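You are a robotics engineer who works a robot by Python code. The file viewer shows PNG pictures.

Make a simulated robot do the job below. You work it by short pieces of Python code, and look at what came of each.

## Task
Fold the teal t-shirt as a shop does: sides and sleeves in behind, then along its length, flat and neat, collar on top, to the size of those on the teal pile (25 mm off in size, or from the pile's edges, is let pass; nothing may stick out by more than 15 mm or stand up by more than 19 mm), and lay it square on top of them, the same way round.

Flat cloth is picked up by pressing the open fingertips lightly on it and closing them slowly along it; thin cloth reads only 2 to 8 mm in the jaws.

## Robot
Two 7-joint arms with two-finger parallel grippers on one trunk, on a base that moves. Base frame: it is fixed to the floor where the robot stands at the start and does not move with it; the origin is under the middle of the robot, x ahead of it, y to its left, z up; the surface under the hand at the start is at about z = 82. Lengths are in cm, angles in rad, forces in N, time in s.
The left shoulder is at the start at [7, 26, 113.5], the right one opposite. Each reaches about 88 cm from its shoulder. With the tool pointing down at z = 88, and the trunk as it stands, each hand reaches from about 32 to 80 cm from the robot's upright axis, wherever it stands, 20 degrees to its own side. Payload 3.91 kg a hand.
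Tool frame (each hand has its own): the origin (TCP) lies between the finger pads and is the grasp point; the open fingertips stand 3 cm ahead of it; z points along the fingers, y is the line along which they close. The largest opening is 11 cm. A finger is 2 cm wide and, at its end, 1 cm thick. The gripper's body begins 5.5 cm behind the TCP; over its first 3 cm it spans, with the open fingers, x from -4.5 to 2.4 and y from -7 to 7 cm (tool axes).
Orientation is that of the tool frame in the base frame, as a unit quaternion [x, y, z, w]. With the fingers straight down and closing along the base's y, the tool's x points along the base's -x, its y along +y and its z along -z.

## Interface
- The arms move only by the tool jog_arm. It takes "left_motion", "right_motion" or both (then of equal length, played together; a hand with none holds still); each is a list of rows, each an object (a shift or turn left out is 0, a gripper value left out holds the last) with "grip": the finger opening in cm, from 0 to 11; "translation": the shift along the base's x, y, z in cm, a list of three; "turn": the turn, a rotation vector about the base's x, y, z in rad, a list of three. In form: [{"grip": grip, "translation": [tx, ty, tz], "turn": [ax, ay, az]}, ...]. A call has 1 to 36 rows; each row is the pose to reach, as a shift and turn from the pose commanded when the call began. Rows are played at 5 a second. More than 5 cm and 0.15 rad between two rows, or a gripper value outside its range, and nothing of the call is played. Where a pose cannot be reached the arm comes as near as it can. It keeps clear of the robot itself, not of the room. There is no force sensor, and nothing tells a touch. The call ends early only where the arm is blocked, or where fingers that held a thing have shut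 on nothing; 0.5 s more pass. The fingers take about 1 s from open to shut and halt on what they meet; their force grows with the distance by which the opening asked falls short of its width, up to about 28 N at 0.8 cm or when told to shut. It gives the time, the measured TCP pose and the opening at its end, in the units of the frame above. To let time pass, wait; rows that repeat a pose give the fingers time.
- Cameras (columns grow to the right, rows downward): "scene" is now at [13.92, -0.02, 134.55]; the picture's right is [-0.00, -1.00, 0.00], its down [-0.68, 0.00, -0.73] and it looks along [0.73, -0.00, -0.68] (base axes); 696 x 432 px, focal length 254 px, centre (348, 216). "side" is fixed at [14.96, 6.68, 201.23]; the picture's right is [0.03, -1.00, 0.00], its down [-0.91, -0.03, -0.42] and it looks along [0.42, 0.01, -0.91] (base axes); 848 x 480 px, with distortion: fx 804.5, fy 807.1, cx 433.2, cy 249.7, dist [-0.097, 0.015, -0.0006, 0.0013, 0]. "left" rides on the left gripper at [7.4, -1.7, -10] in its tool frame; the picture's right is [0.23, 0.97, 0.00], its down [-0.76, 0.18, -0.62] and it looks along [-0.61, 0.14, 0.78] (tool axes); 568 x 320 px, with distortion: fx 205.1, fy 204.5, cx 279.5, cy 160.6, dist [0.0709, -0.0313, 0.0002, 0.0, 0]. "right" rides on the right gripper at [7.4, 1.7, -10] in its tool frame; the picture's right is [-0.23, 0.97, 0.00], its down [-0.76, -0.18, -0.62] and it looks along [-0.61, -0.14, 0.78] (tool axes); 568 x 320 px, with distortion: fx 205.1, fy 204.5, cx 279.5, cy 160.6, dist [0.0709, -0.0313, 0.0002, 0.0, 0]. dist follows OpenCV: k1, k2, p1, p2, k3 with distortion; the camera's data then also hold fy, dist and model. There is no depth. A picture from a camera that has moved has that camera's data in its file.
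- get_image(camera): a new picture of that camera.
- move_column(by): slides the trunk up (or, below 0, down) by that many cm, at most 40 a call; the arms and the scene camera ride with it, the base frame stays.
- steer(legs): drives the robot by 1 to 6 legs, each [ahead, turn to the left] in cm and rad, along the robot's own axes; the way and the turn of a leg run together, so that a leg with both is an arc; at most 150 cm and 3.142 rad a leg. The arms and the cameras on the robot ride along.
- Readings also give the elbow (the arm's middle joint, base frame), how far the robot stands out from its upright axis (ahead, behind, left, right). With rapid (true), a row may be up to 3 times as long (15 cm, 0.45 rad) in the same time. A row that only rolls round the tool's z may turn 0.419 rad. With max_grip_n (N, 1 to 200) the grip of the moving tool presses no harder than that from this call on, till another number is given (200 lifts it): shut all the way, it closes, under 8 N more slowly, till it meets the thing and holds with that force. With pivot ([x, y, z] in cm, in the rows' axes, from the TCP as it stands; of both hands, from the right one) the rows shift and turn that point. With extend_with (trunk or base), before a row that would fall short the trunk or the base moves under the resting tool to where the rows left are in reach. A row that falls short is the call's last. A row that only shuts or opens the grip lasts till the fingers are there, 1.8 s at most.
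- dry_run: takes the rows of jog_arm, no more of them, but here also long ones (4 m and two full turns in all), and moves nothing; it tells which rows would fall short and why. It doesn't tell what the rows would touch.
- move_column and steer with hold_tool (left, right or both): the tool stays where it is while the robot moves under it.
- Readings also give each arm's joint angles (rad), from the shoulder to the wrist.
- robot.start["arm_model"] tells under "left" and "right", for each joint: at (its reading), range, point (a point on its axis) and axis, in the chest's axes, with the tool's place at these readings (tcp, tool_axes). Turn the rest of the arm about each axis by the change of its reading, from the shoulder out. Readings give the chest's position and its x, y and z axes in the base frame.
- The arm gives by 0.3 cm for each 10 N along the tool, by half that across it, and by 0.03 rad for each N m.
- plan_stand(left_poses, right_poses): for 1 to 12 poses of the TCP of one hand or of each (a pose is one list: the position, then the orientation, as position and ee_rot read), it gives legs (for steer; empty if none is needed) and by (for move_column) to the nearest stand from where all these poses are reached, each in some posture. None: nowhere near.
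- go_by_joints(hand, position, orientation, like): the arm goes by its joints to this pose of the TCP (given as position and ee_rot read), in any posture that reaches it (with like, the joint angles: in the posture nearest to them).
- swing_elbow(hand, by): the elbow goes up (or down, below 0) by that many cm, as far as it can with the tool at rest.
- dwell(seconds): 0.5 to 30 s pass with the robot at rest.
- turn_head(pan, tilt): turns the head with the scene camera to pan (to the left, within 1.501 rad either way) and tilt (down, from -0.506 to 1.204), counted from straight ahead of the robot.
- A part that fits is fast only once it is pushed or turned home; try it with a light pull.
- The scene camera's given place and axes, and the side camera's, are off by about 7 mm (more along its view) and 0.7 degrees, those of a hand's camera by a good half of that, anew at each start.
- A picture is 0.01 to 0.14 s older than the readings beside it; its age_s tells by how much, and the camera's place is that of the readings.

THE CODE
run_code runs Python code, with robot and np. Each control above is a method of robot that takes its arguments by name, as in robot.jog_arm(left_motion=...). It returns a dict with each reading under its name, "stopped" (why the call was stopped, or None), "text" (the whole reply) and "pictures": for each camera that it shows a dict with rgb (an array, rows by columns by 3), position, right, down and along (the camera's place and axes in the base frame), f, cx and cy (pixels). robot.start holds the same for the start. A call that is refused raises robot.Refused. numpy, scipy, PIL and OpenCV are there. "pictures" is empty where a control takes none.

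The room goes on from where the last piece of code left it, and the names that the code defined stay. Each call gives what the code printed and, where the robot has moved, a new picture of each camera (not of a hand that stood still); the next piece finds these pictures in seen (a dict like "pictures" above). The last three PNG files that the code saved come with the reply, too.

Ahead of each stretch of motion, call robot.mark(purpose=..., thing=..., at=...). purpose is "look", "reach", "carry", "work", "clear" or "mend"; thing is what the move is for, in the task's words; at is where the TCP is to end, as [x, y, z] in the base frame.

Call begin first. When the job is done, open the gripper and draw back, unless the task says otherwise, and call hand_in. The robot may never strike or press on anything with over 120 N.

Request:
begin()

```text
The code runs in /workdir/runs/start0.
t: 0.0
left_position: [56.78, 22.31, 108.35]
left_ee_rot: [0.0, 1.0, 0.0, 0.0]
left_grip_width: 11.02
left_joint angles: [2.313, 0.319, -2.236, 1.508, -1.237, 0.719, 2.642]
left_elbow: [35.3, 35.6, 136.9]
right_position: [35.74, -14.84, 114.36]
right_ee_rot: [0.001, 1.0, 0.0, 0.001]
right_grip_width: 11.02
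right_joint angles: [2.775, 0.356, -2.136, 2.213, -0.803, 0.845, -2.838]
right_elbow: [21.6, -36.7, 146.8]
trunk travel left (down, up): [-64.5, 29.5]
robot x, y, heading: [0.1, -0.28, -0.002]
stands out: [62.0, 28.0, 44.0, 44.0]
chest position: [0.02, 0.0, 113.46]
chest axes: [[1.0, 0.0, -0.0002], [0.0, 1.0, 0.0], [0.0002, 0.0, 1.0]]
head pan, tilt: [-0.003, 0.75]
at 0 s; pictures: scene, right, left, side
```

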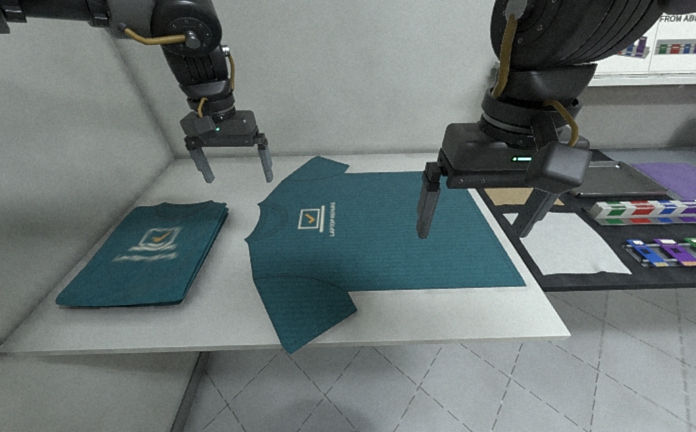

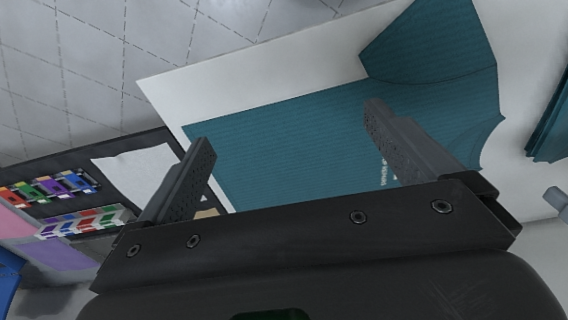

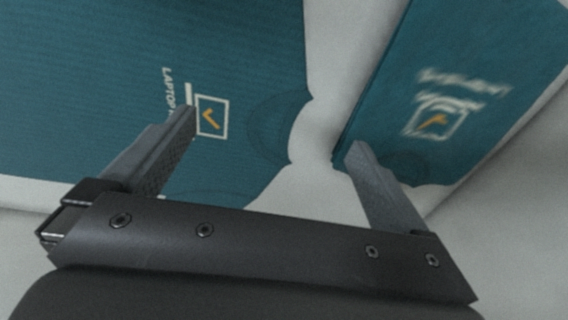

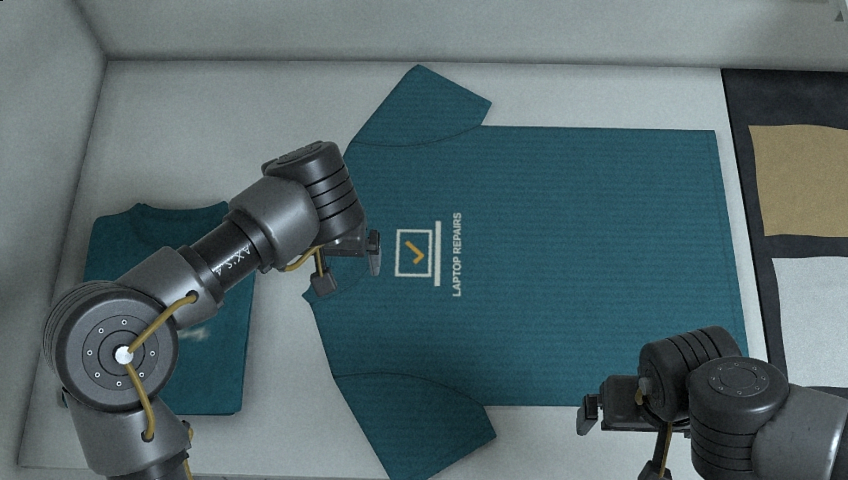

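```python
import cv2, json
from PIL import Image
S=robot.start
print(S.keys())
for k,v in S['pictures'].items():
    print(k,{a:(b if a!='rgb' else b.shape) for a,b in v.items()})
print(S['arm_model'])
print(S['text'])
def save(img,name,scale=1,box=None):
    if box is not None:
        x0,y0,x1,y1=box; img=img[y0:y1,x0:x1]
    im=cv2.resize(img,None,fx=scale,fy=scale,interpolation=cv2.INTER_CUBIC)
    Image.fromarray(im).save(name)
save(S['pictures']['side']['rgb'],'side.png',2)
save(S['pictures']['scene']['rgb'],'scene.png',2.5)
```

```text
dict_keys(['stopped', 'text', 't', 'left_position', 'left_ee_rot', 'left_grip_width', 'left_joint angles', 'left_elbow', 'right_position', 'right_ee_rot', 'right_grip_width', 'right_joint angles', 'right_elbow', 'trunk travel left (down, up)', 'robot x, y, heading', 'stands out', 'chest position', 'chest axes', 'head pan, tilt', 'pictures', 'arm_model'])
scene {'position': array([ 1.3920e+01, -2.0000e-02,  1.3455e+02]), 'right': array([-0.0029, -1.    ,  0.    ]), 'down': array([-0.6816,  0.002 , -0.7317]), 'along': array([ 0.7317, -0.0021, -0.6816]), 'f': 253.7, 'cx': 348.0, 'cy': 216.0, 'age_s': 0.022, 'rgb': (432, 696, 3)}
right {'position': array([ 28.41, -13.21, 124.33]), 'right': array([ 0.2304,  0.9731, -0.0014]), 'down': array([ 0.7617, -0.1794,  0.6226]), 'along': array([ 0.6056, -0.1445, -0.7826]), 'f': 205.1, 'cx': 279.5, 'cy': 160.6, 'fy': 204.5, 'dist': array([ 0.0709, -0.0313,  0.0002,  0.    ,  0.    ]), 'model': 'radial', 'age_s': 0.037, 'rgb': (320, 568, 3)}
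left {'position': array([ 49.31,  20.54, 118.4 ]), 'right': array([-0.2267,  0.9739, -0.0015]), 'down': array([0.7635, 0.1786, 0.6206]), 'along': array([ 0.6048,  0.1396, -0.7841]), 'f': 205.1, 'cx': 279.5, 'cy': 160.6, 'fy': 204.5, 'dist': array([ 0.0709, -0.0313,  0.0002,  0.    ,  0.    ]), 'model': 'radial', 'age_s': 0.031, 'rgb': (320, 568, 3)}
side {'position': array([ 14.96,   6.68, 201.23]), 'right': array([ 0.0339, -0.9994,  0.    ]), 'down': array([-0.9059, -0.0307, -0.4224]), 'along': array([ 0.4221,  0.0143, -0.9064]), 'f': 804.5, 'cx': 433.2, 'cy': 249.7, 'fy': 807.1, 'dist': array([-0.097 ,  0.015 , -0.0006,  0.0013,  0.    ]), 'model': 'radial', 'age_s': 0.039, 'rgb': (480, 848, 3)}
{'left': {'at': [2.31308, 0.31974, -2.23524, 1.50744, -1.23761, 0.71942, 2.64173], 'range': [[-1.15192, 2.96706], [-0.40143, 2.56563], [-2.56563, 2.56563], [0.03491, 2.51327], [-1.46608, 1.46608], [-2.00713, 2.00713], [-3.00197, 3.00197]], 'point': [[6.98, 18.78, 0.01], [6.98, 26.01, 0.01], [14.92, 29.58, 7.29], [35.31, 35.59, 23.41], [52.26, 19.86, 19.74], [56.74, 22.31, 13.91], [56.74, 22.31, 8.41]], 'axis': [[0.0, -1.0, 0.0], [-0.6761, 0.0, 0.7368], [-0.6995, -0.3143, -0.6418], [0.3894, 0.5854, -0.7111], [-0.6601, -0.361, -0.6587], [-0.4797, 0.8775, -0.0002], [0.0002, 0.0003, 1.0]], 'slides': [False, False, False, False, False, False, False], 'tcp': [56.74, 22.31, -5.09], 'tool_axes': [[-1.0, -0.0005, 0.0002], [-0.0005, 1.0, -0.0003], [-0.0002, -0.0003, -1.0]]}, 'right': {'at': [2.77472, 0.35517, -2.13716, 2.21378, -0.80355, 0.84526, -2.8386], 'range': [[-1.15192, 2.96706], [-0.40143, 2.56563], [-2.56563, 2.56563], [0.03491, 2.51327], [-1.46608, 1.46608], [-2.00713, 2.00713], [-3.00197, 3.00197]], 'point': [[6.98, -18.78, 0.01], [6.98, -26.02, 0.01], [10.8, -29.96, 9.94], [21.58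, -36.72, 33.38], [30.12, -16.58, 25.04], [35.67, -14.86, 19.91], [35.68, -14.85, 14.41]], 'axis': [[0.0, -1.0, 0.0], [0.9335, 0.0, -0.3585], [0.3361, -0.3478, 0.8753], [-0.7209, 0.503, 0.4767], [0.6324, 0.196, 0.7494], [-0.2963, 0.9551, 0.0002], [0.0018, 0.0008, -1.0]], 'slides': [False, False, False, False, False, False, False], 'tcp': [35.71, -14.84, 0.91], 'tool_axes': [[-1.0, 0.0021, -0.0018], [0.0021, 1.0, 0.0008], [0.0018, 0.0008, -1.0]]}}
t: 0.0
left_position: [56.78, 22.31, 108.35]
left_ee_rot: [0.0, 1.0, 0.0, 0.0]
left_grip_width: 11.02
left_joint angles: [2.313, 0.319, -2.236, 1.508, -1.237, 0.719, 2.642]
left_elbow: [35.3, 35.6, 136.9]
right_position: [35.74, -14.84, 114.36]
right_ee_rot: [0.001, 1.0, 0.0, 0.001]
right_grip_width: 11.02
right_joint angles: [2.775, 0.356, -2.136, 2.213, -0.803, 0.845, -2.838]
right_elbow: [21.6, -36.7, 146.8]
trunk travel left (down, up): [-64.5, 29.5]
robot x, y, heading: [0.1, -0.28, -0.002]
stands out: [62.0, 28.0, 44.0, 44.0]
chest position: [0.02, 0.0, 113.46]
chest axes: [[1.0, 0.0, -0.0002], [0.0, 1.0, 0.0], [0.0002, 0.0, 1.0]]
head pan, tilt: [-0.003, 0.75]
at 0 s; pictures: side.png, scene.png
```

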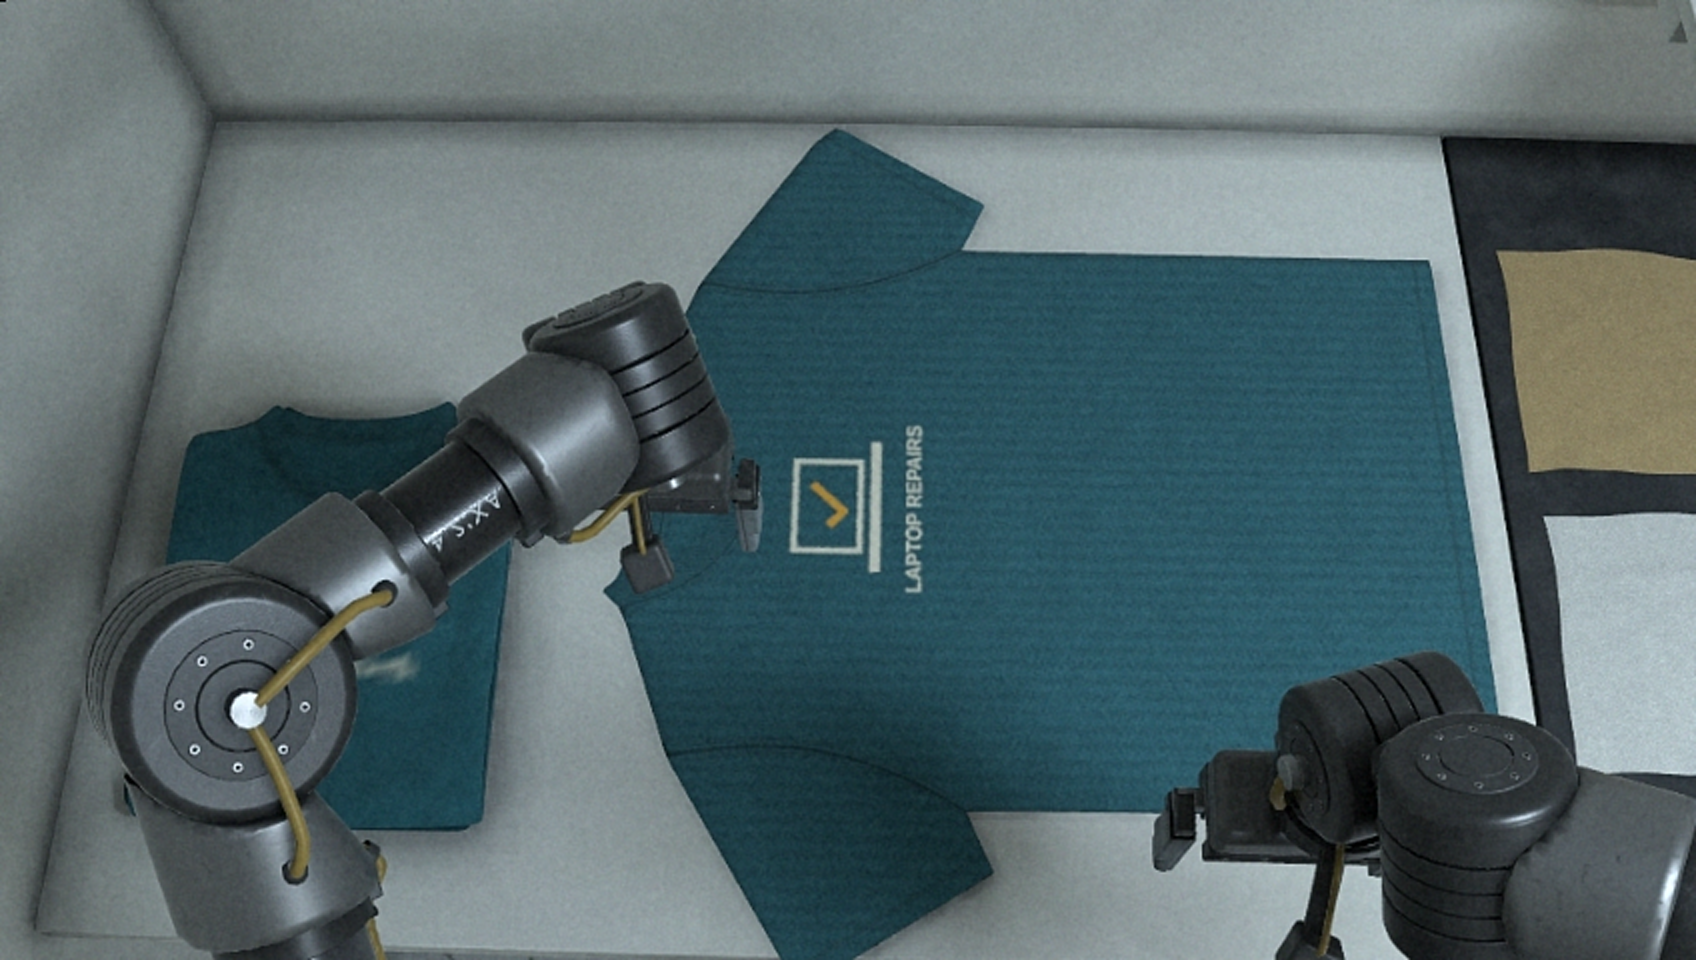

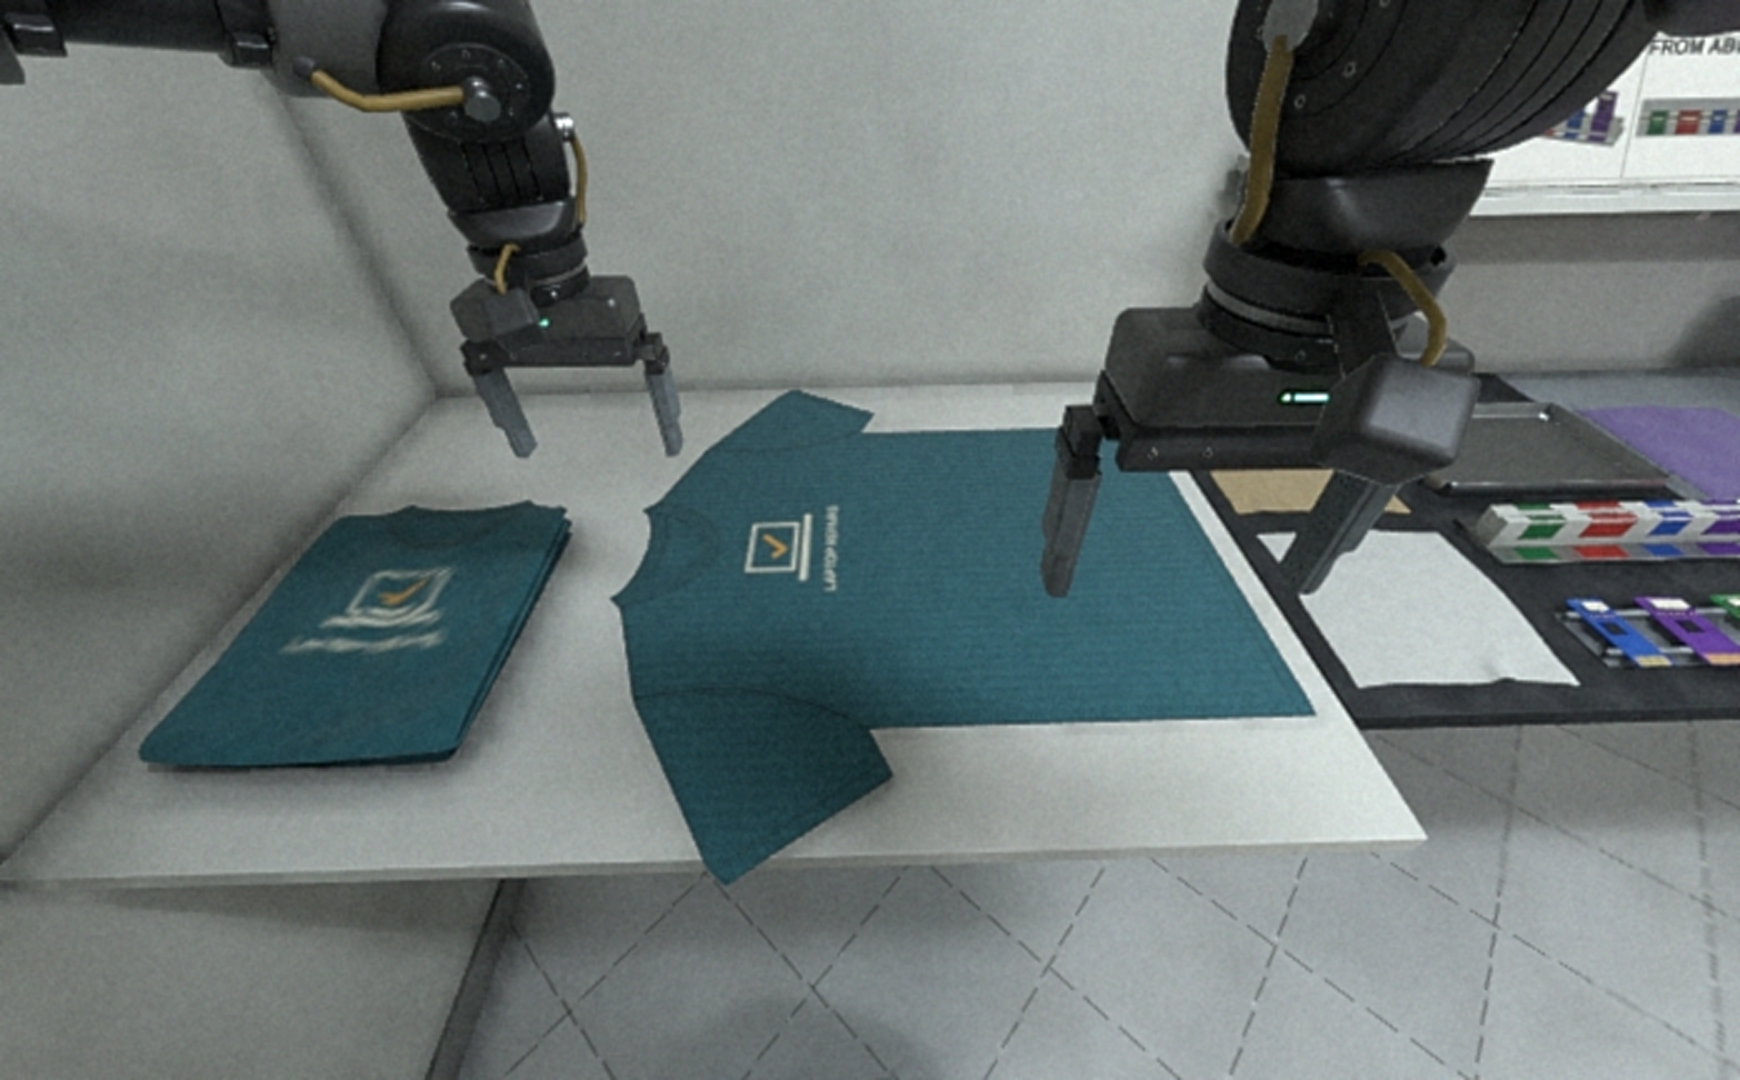

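```python
def camK(c):
    return np.array([[c['f'],0,c['cx']],[0,c.get('fy',c['f']),c['cy']],[0,0,1.]]), np.array(c.get('dist',np.zeros(5)),float)
def camR(c):
    return np.array([c['right'],c['down'],c['along']],float)
def ray(c,uv):
    K,D=camK(c)
    p=cv2.undistortPointsIter(np.array(uv,float).reshape(-1,1,2),K,D,None,None,(3,100,1e-9)).reshape(-1,2)
    return np.c_[p,np.ones(len(p))]@camR(c)
def bp(c,uv,z=82):
    d=ray(c,uv); o=np.array(c['position'])
    t=(z-o[2])/d[:,2]
    return o+d*t[:,None]
def proj(c,P):
    P=np.array(P,float).reshape(-1,3); q=(P-c['position'])@camR(c).T
    K,D=camK(c)
    x=q[:,0]/q[:,2]; y=q[:,1]/q[:,2]; r2=x*x+y*y
    k=1+D[0]*r2+D[1]*r2**2+D[4]*r2**3
    xd=x*k+2*D[2]*x*y+D[3]*(r2+2*x*x); yd=y*k+D[2]*(r2+2*y*y)+2*D[3]*x*y
    uv=np.c_[K[0,0]*xd+K[0,2],K[1,1]*yd+K[1,2]]
    uv[(q[:,2]<=0.1)|(r2>4.0 if D.any() else r2>99)]=-1000
    return uv
def tri(obs):
    A=np.zeros((3,3));b=np.zeros(3)
    for c,uv in obs:
        d=ray(c,[uv])[0];d/=np.linalg.norm(d);M=np.eye(3)-np.outer(d,d);A+=M;b+=M@c['position']
    p=np.linalg.solve(A,b)
    return p,[np.round(proj(c,p)[0]-uv,1) for c,uv in obs]
def top(c,name=None,z=82,xr=(25,115),yr=(-55,75),s=11,grid=True,gain=1.0):
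    xs=np.arange(xr[1],xr[0],-1/s); ys=np.arange(yr[1],yr[0],-1/s)
    X,Y=np.meshgrid(xs,ys,indexing='ij')
    uv=proj(c,np.c_[X.ravel(),Y.ravel(),np.full(X.size,z)]).reshape(X.shape+(2,)).astype(np.float32)
    im=cv2.remap(c['rgb'],uv[...,0],uv[...,1],cv2.INTER_CUBIC)
    im=np.clip(im.astype(float)*gain,0,255).astype(np.uint8)
    if grid:
        ov=im.copy()
        for x in range(int(np.ceil(xr[0]/5)*5),int(xr[1])+1,5):
            r=int(round((xr[1]-x)*s)); cv2.line(ov,(0,r),(im.shape[1],r),(255,255,0) if x%10==0 else (255,160,160),1)
        for y in range(int(np.ceil(yr[0]/5)*5),int(yr[1])+1,5):
            r=int(round((yr[1]-y)*s)); cv2.line(ov,(r,0),(r,im.shape[0]),(255,255,0) if y%10==0 else (255,160,160),1)
        im=cv2.addWeighted(ov,0.3,im,0.7,0)
        for x in range(int(np.ceil(xr[0]/5)*5),int(xr[1])+1,5):
            cv2.putText(im,str(x),(2,int((xr[1]-x)*s)-2),0,0.45,(255,60,60),1)
        for y in range(int(np.ceil(yr[0]/5)*5),int(yr[1])+1,5):
            cv2.putText(im,str(y),(int((yr[1]-y)*s)+2,12),0,0.45,(255,60,60),1)
    if name: Image.fromarray(im).save(name)
    return im
P0=S['pictures']
sd,sc=P0['side'],P0['scene']
pairs={'far sleeve tip':((837/2,128/2),(797/2.5,390/2.5)),'far sleeve low':((984/2,206/2),(874/2.5,413/2.5)),'far pit':((962/2,250/2),(861/2.5,433/2.5)),
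'near pit':((968/2,811/2),(871/2.5,729/2.5)),'near sleeve low':((993/2,873/2),(893/2.5,775/2.5)),'collar near':((604/2,591/2),(611/2.5,598/2.5)),
'near shoulder':((666/2,752/2),(634/2.5,698/2.5)),'table farleft':((216/2,122/2),(438/2.5,398/2.5)),'pile near right':((482/2,824/2),(457/2.5,750/2.5)),'pile collar L':((277/2,405/2),(412/2.5,505/2.5)),'pile collar R':((450/2,402/2),(529/2.5,501/2.5))}
np.set_printoptions(precision=2,suppress=True)
for k,(a,b) in pairs.items():
    print(k,tri([(sd,a),(sc,b)]),bp(sd,[a])[0],bp(sc,[b])[0])
top(sd,'t1.png');top(sc,'t2.png');top(P0['left'],'t3.png')
```

```text
far sleeve tip (array([109.59,  12.34,  80.02]), [array([ 1.7, -0.3]), array([-0.7,  0.1])]) [107.97  12.55  82.  ] [106.22  11.61  82.  ]
far sleeve low (array([100.16,  -0.96,  81.41]), [array([-0.3,  0. ]), array([ 0.2, -0. ])]) [99.74 -0.99 82.  ] [99.18 -0.88 82.  ]
far pit (array([95.98,  1.  , 80.48]), [array([-0.7,  0.1]), array([ 0.3, -0. ])]) [94.98  0.95 82.  ] [93.64  1.09 82.  ]
near pit (array([45.13, -0.09, 81.4 ]), [array([ 0.7, -0.1]), array([-0.5,  0.1])]) [44.96  0.05 82.  ] [44.8 -0.2 82. ]
near sleeve low (array([40.37, -1.98, 81.91]), [array([ 0.8, -0. ]), array([-0.6,  0.1])]) [40.34 -1.85 82.  ] [40.34 -2.1  82.  ]
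collar near (array([62.44, 29.49, 80.33]), [array([ 0.5, -0.3]), array([-0.3,  0.2])]) [61.73 29.25 82.  ] [61.   28.51 82.  ]
near shoulder (array([49.28, 23.35, 80.2 ]), [array([ 0.5, -0.3]), array([-0.3,  0.2])]) [48.72 23.17 82.  ] [48.17 22.52 82.  ]
table farleft (array([109.84,  73.1 ,  78.63]), [array([-1.1,  0.8]), array([ 0.6, -0.2])]) [107.41  71.08  82.  ] [103.87  68.85  82.  ]
pile near right (array([42.43, 36.48, 82.67]), [array([ 0.1, -0. ]), array([-0.1,  0.1])]) [42.57 36.66 82.  ] [42.81 36.94 82.  ]
pile collar L (array([77.76, 59.4 , 81.56]), [array([-0.5,  0.5]), array([ 0.4, -0.2])]) [77.62 59.13 82.  ] [77.14 58.98 82.  ]
pile collar R (array([78.46, 44.38, 81.63]), [array([-0.7,  0.5]), array([ 0.4, -0.2])]) [78.36 44.16 82.  ] [77.91 44.18 82.  ]
at 0 s; pictures: t1.png, t2.png, t3.png
```

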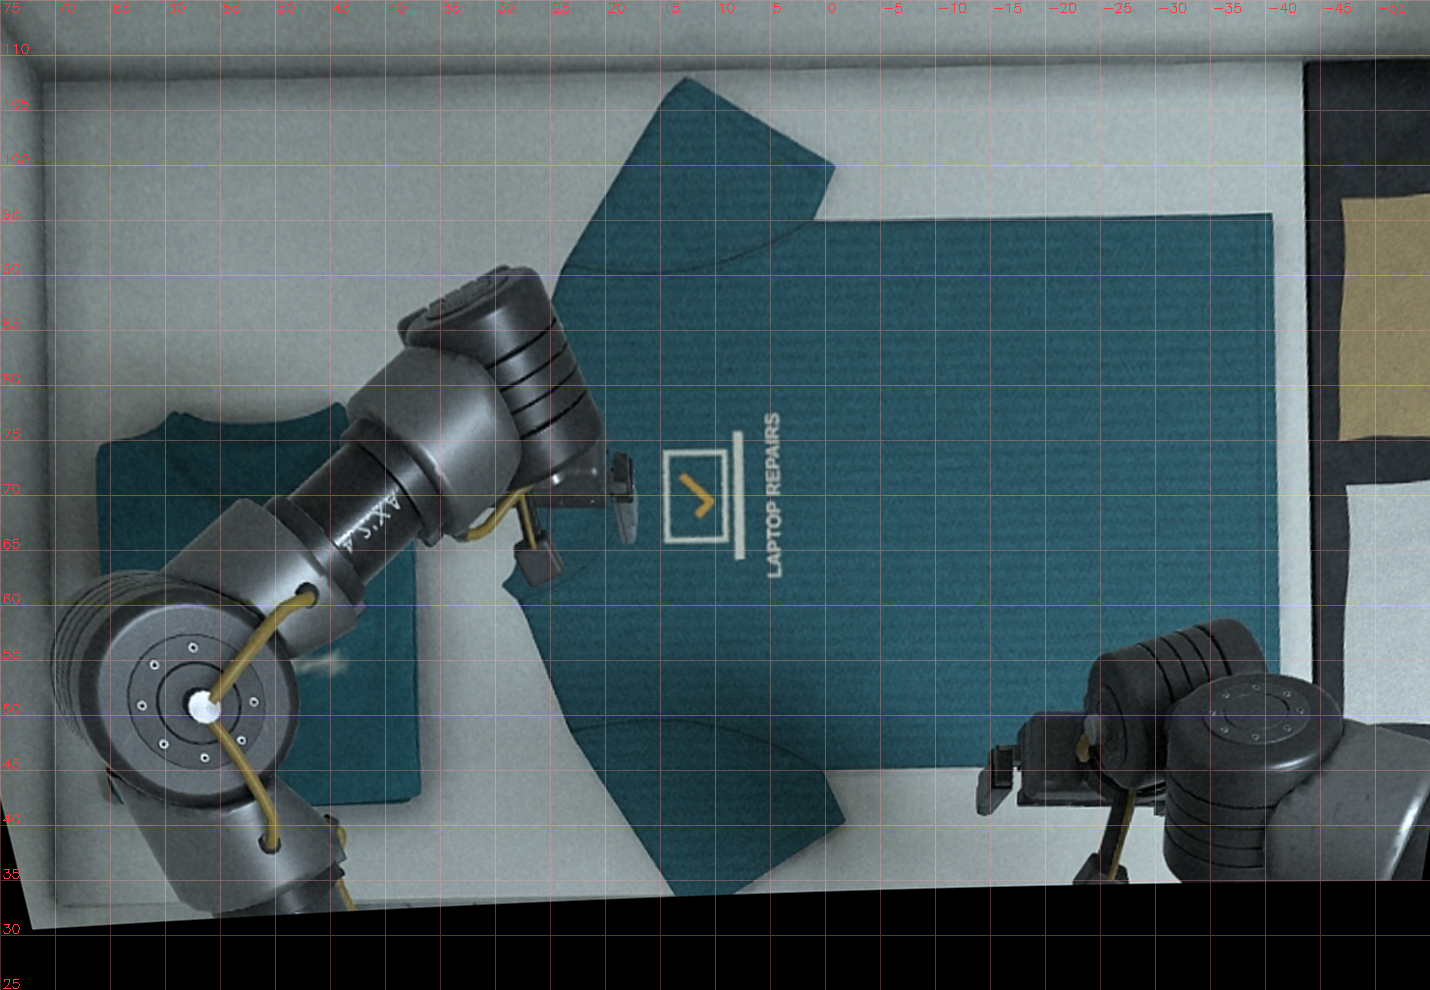

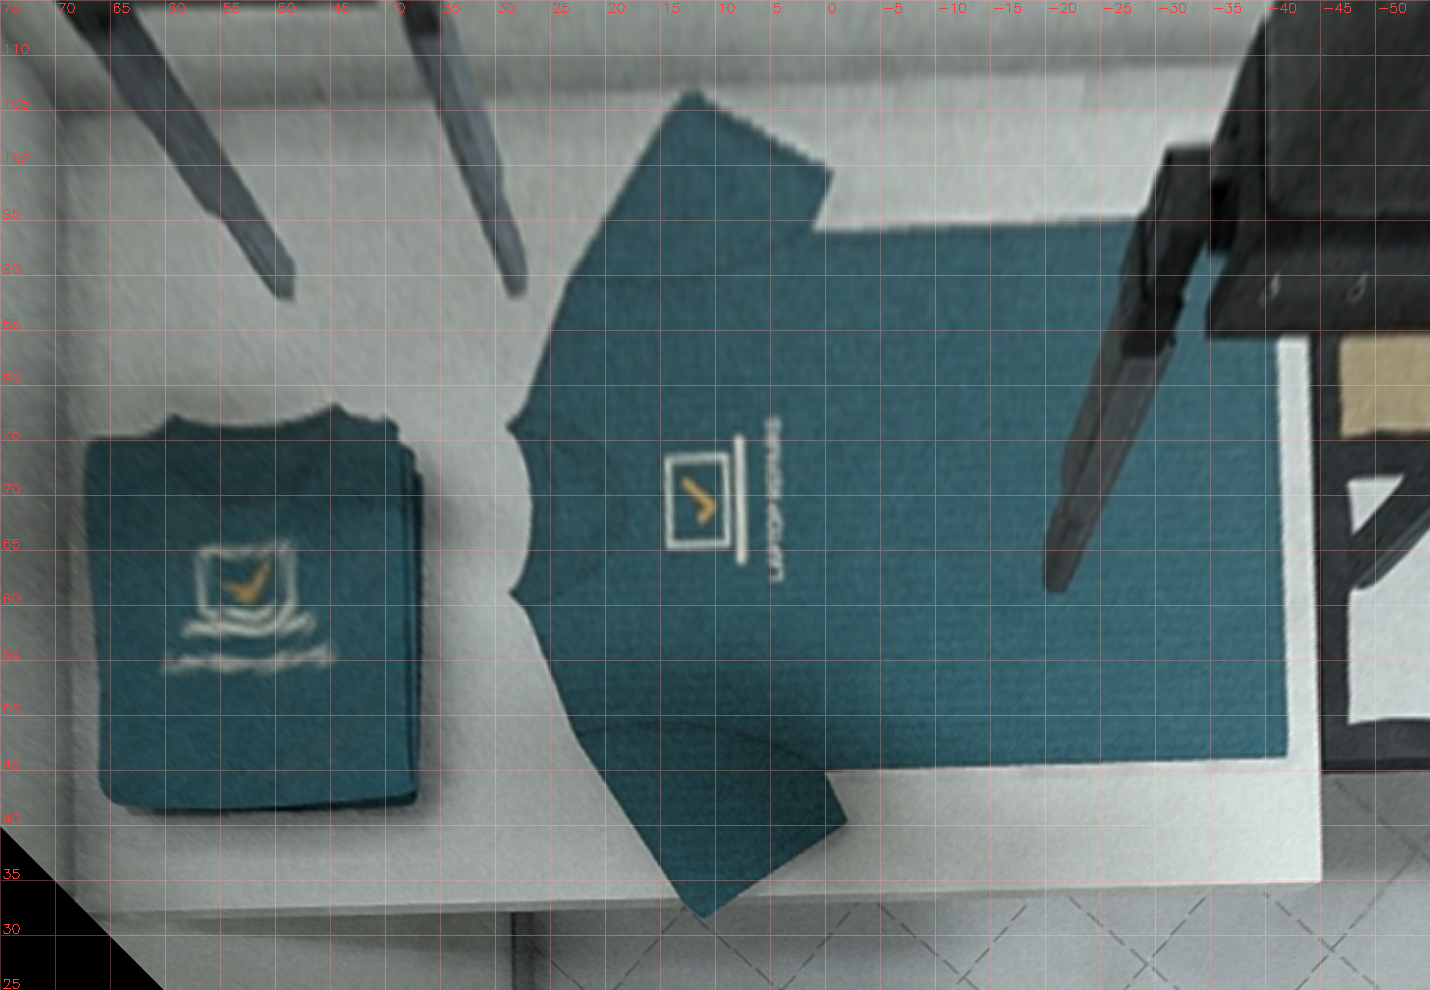

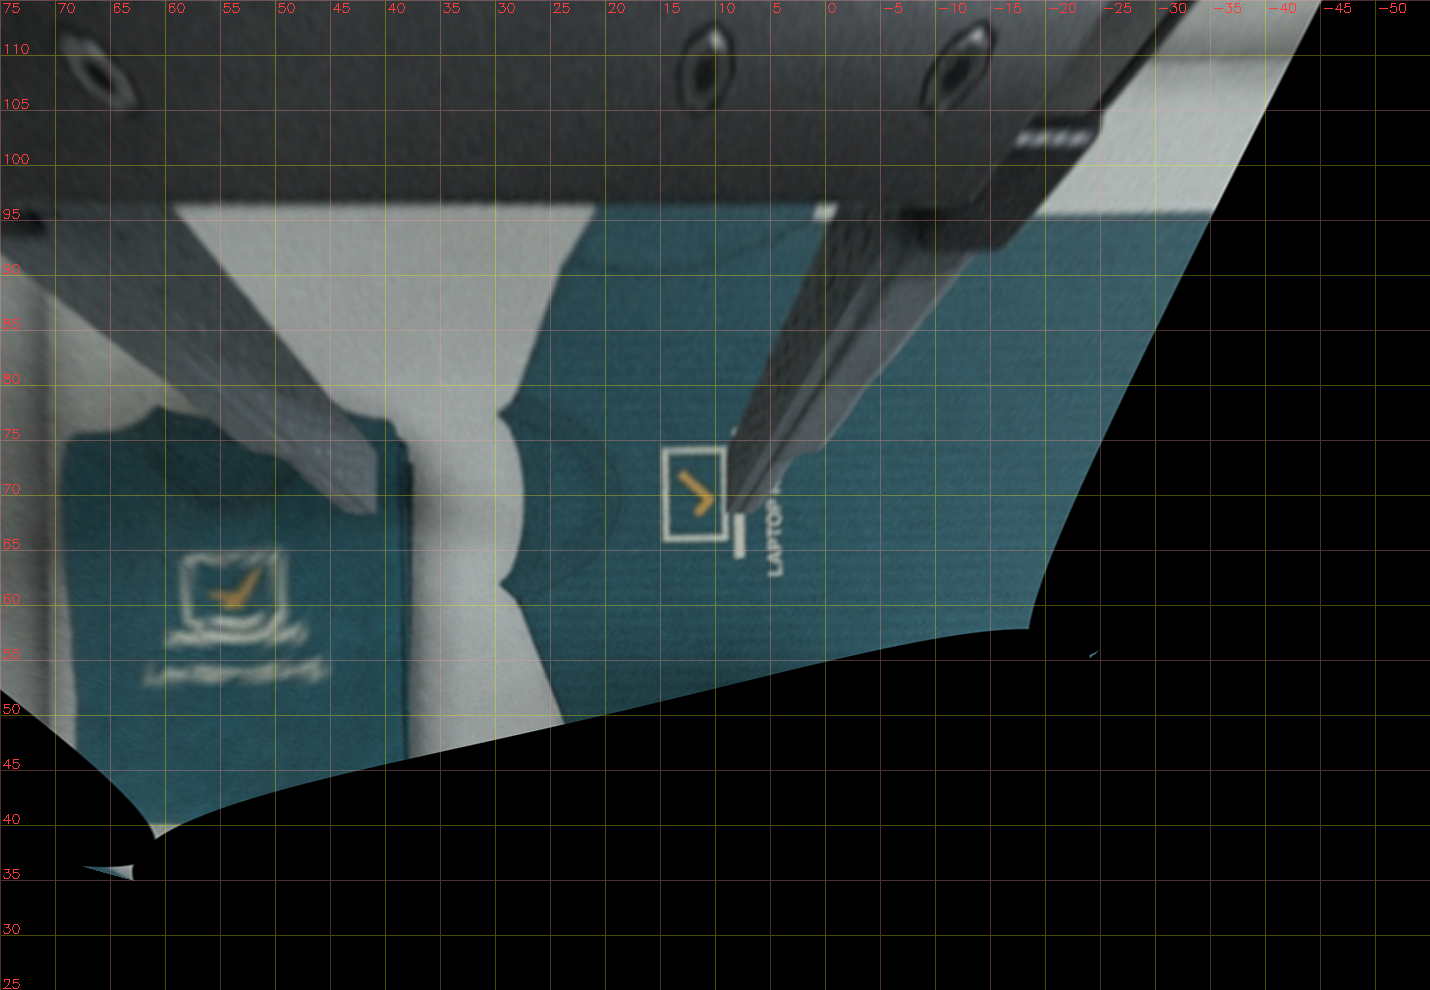

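```python
import time, os
print(os.cpu_count())
def avg(cam,n=6):
    ims=[robot.get_image(camera=cam)['pictures'][cam] for _ in range(n)]
    c=dict(ims[-1]); c['rgb']=np.mean([i['rgb'].astype(float) for i in ims],0).round().astype(np.uint8); return c
r=robot.get_image(camera='scene'); print(r['text'])
def gam(im,g=0.6): return (255*(im/255.)**g).astype(np.uint8)
save(gam(sc['rgb']),'a.png',7,(45,185,255,320))
save(gam(sd['rgb']),'b.png',4,(40,180,340,440))
save(gam(P0['right']['rgb']),'c.png',3)
```

```text
2
taken
at 0 s; pictures: a.png, b.png, c.png
```

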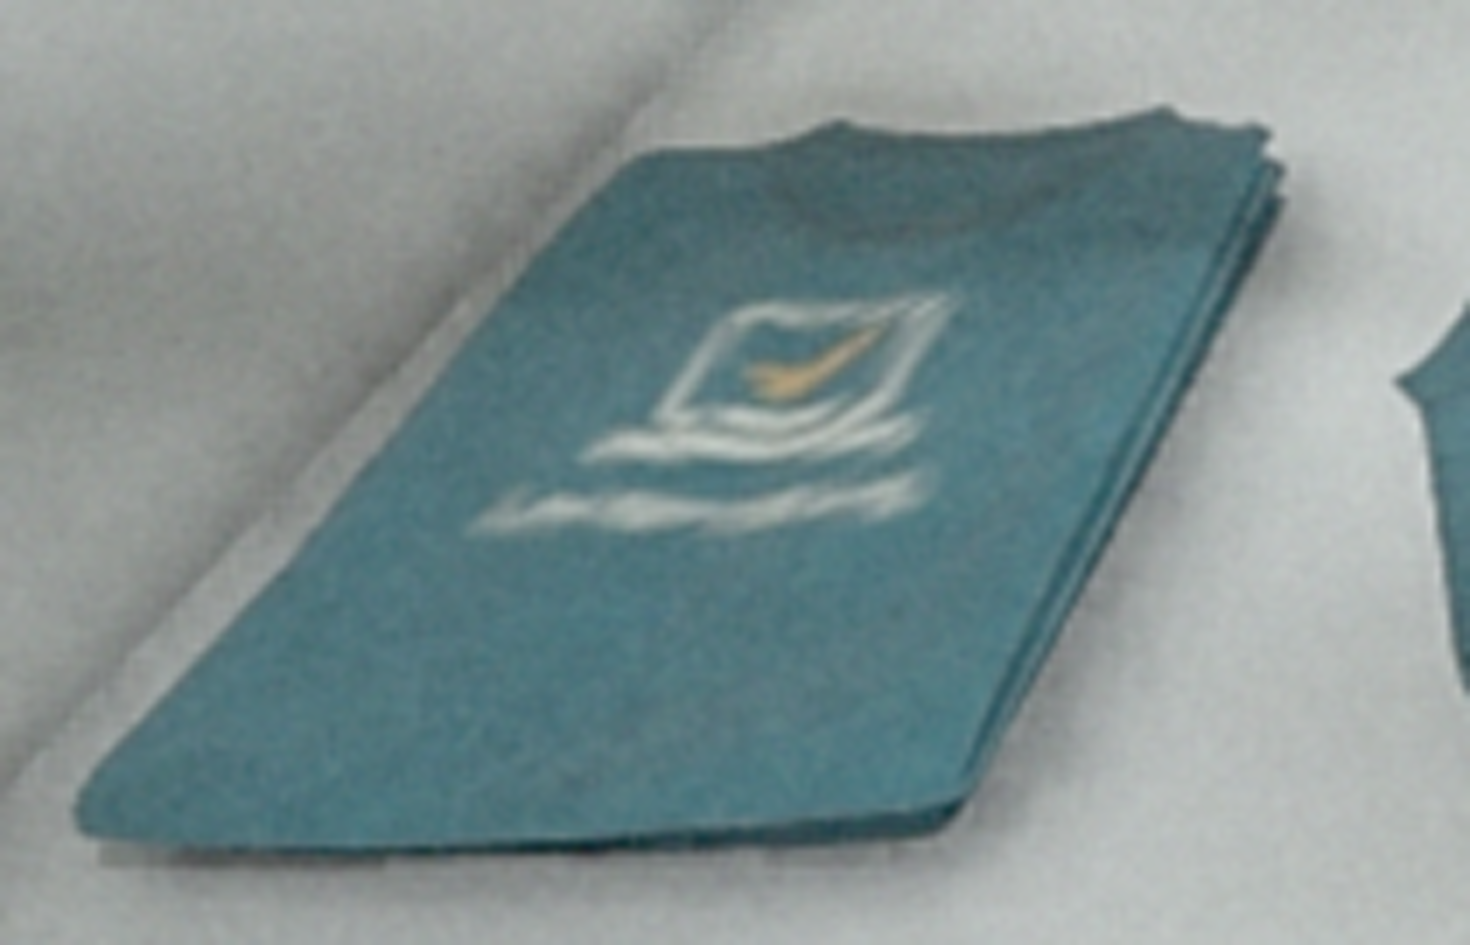

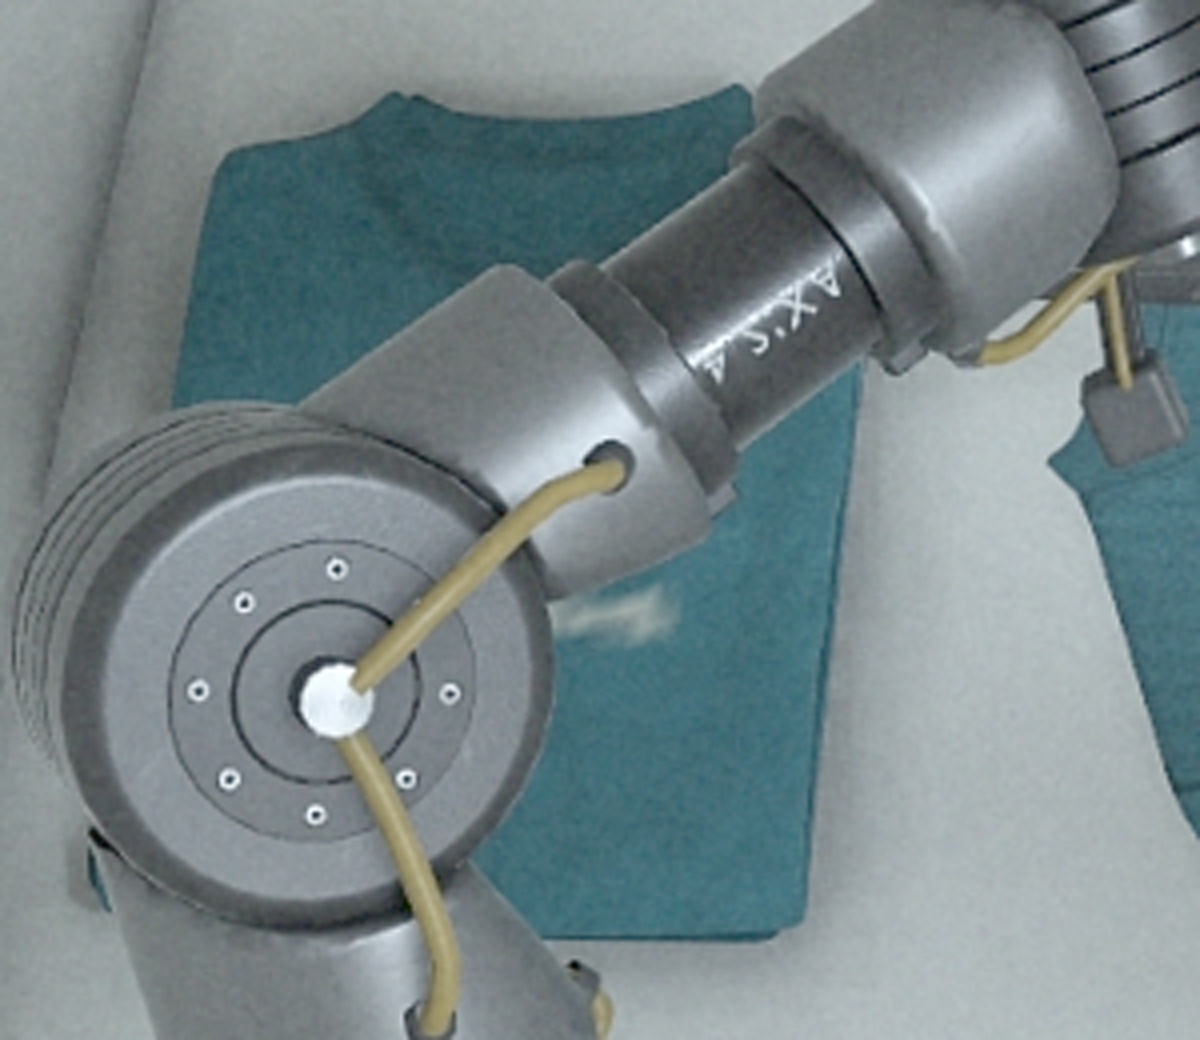

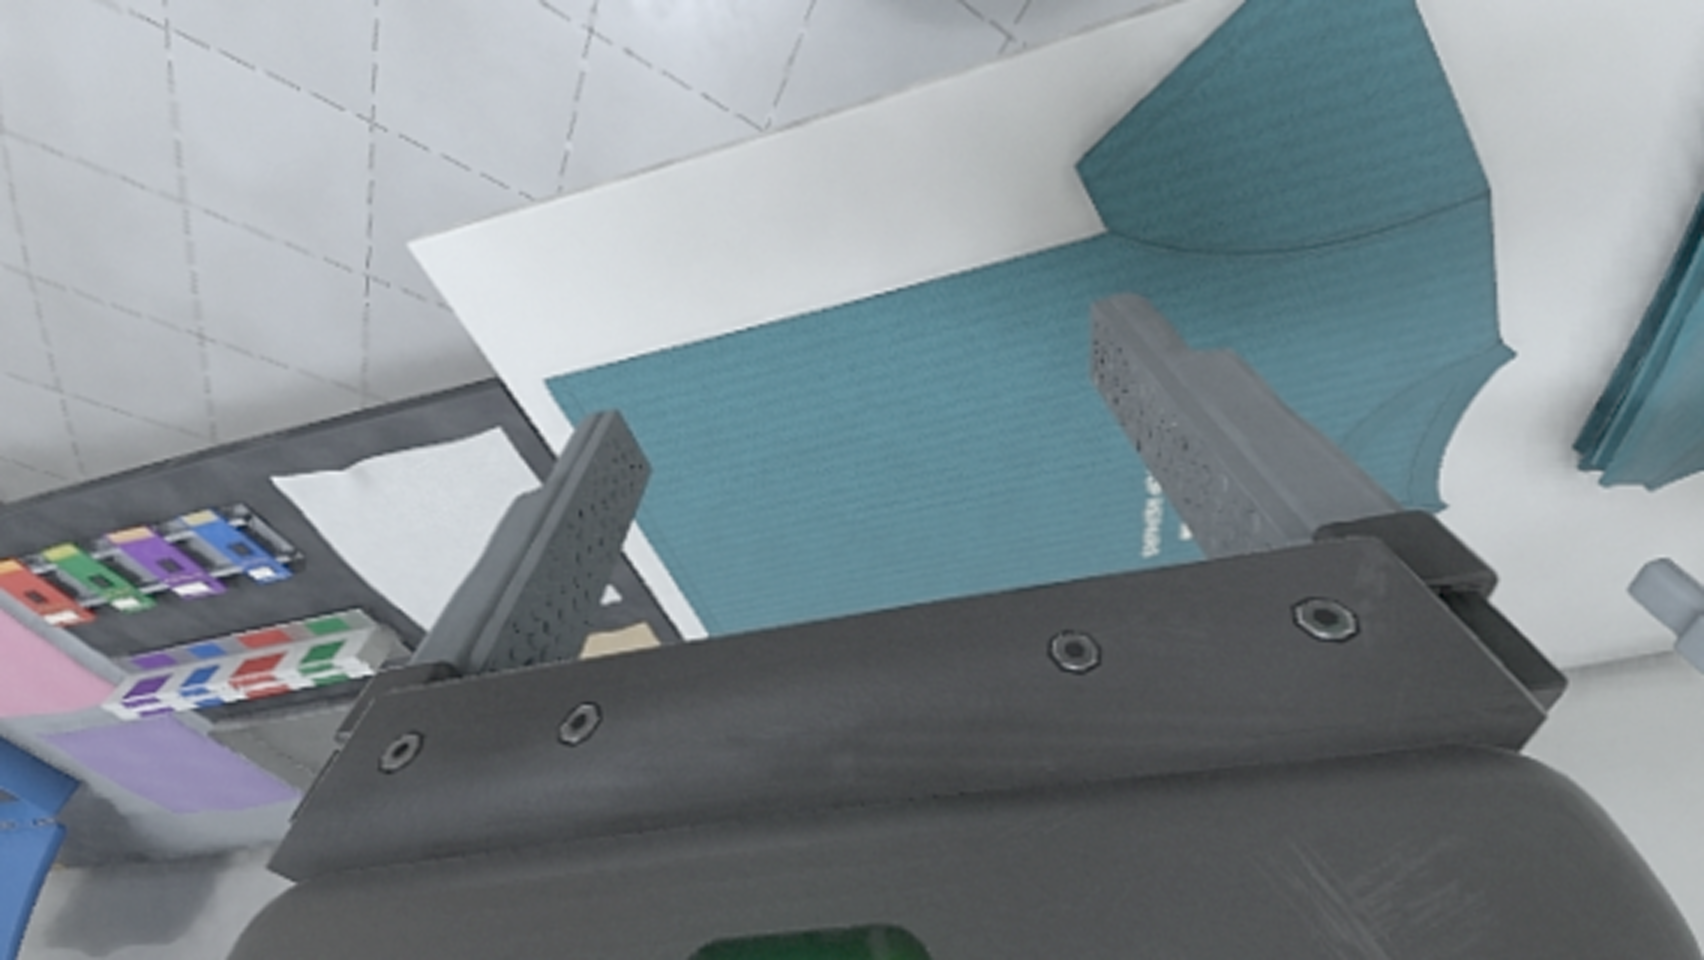

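```python
from scipy.spatial.transform import Rotation as Rot
from scipy.optimize import least_squares
def U(p,s): return ((p[0]+0.5)/s-0.5,(p[1]+0.5)/s-0.5)
obs0={
'fst':{'side':U((837,128),2),'scene':U((797,390),2.5)},
'fsl':{'side':U((984,206),2),'scene':U((874,413),2.5)},
'fpit':{'side':U((962,250),2),'scene':U((861,433),2.5)},
'npit':{'side':U((968,811),2),'scene':U((871,729),2.5),'right':U((1108,232),3)},
'nsl':{'side':U((993,873),2),'scene':U((893,775),2.5),'right':U((1076,164),3)},
'cn':{'side':U((604,591),2),'scene':U((611,598),2.5),'right':U((1517,353),3),'left':(313,98)},
'cf':{'scene':U((644,510),2.5),'right':U((1447,510),3),'left':(290,163)},
'nsh':{'side':U((666,752),2),'scene':U((634,698),2.5),'right':U((1490,190),3)},
'nhem':{'scene':U((1315,714),2.5),'right':U((545,380),3)},
'fhem':{'side':U((1429,261),2)},
'tnr':{'scene':U((1426,839),2.5),'right':U((407,243),3)},
'l1':{'side':U((790,552),2),'scene':U((745,574),2.5),'left':(229,101)},
'l2':{'side':U((794,458),2),'scene':U((751,523),2.5),'left':(227,140)},
'l3':{'side':U((864,460),2),'scene':U((799,521),2.5),'left':(196,135)},
'l4':{'side':U((862,554),2),'scene':U((795,572),2.5),'left':(195,93)},
'l5':{'side':U((875,572),2),'scene':U((803,581),2.5),'left':(188,83)},
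}
def sheet(items,name,R=10,s=9):
    tiles=[]
    for lab,c,uv in items:
        M=np.array([[1/s,0,uv[0]-R],[0,1/s,uv[1]-R]])
        t=cv2.warpAffine(gam(c['rgb']),M,(2*R*s,2*R*s),flags=cv2.INTER_CUBIC|cv2.WARP_INVERSE_MAP)
        cv2.circle(t,(R*s,R*s),2,(255,0,0),-1); cv2.putText(t,lab,(2,14),0,0.5,(255,255,0),1); tiles.append(t)
    n=9
    while len(tiles)%n: tiles.append(np.zeros_like(tiles[0]))
    Image.fromarray(np.vstack([np.hstack(tiles[i:i+n]) for i in range(0,len(tiles),n)])).save(name)
sheet([(k+' '+c,P0[c],uv) for k,o in obs0.items() for c,uv in o.items()],'a.png')
save(gam(P0['left']['rgb']),'b.png',3)
```

```text
at 0 s; pictures: a.png, b.png
```

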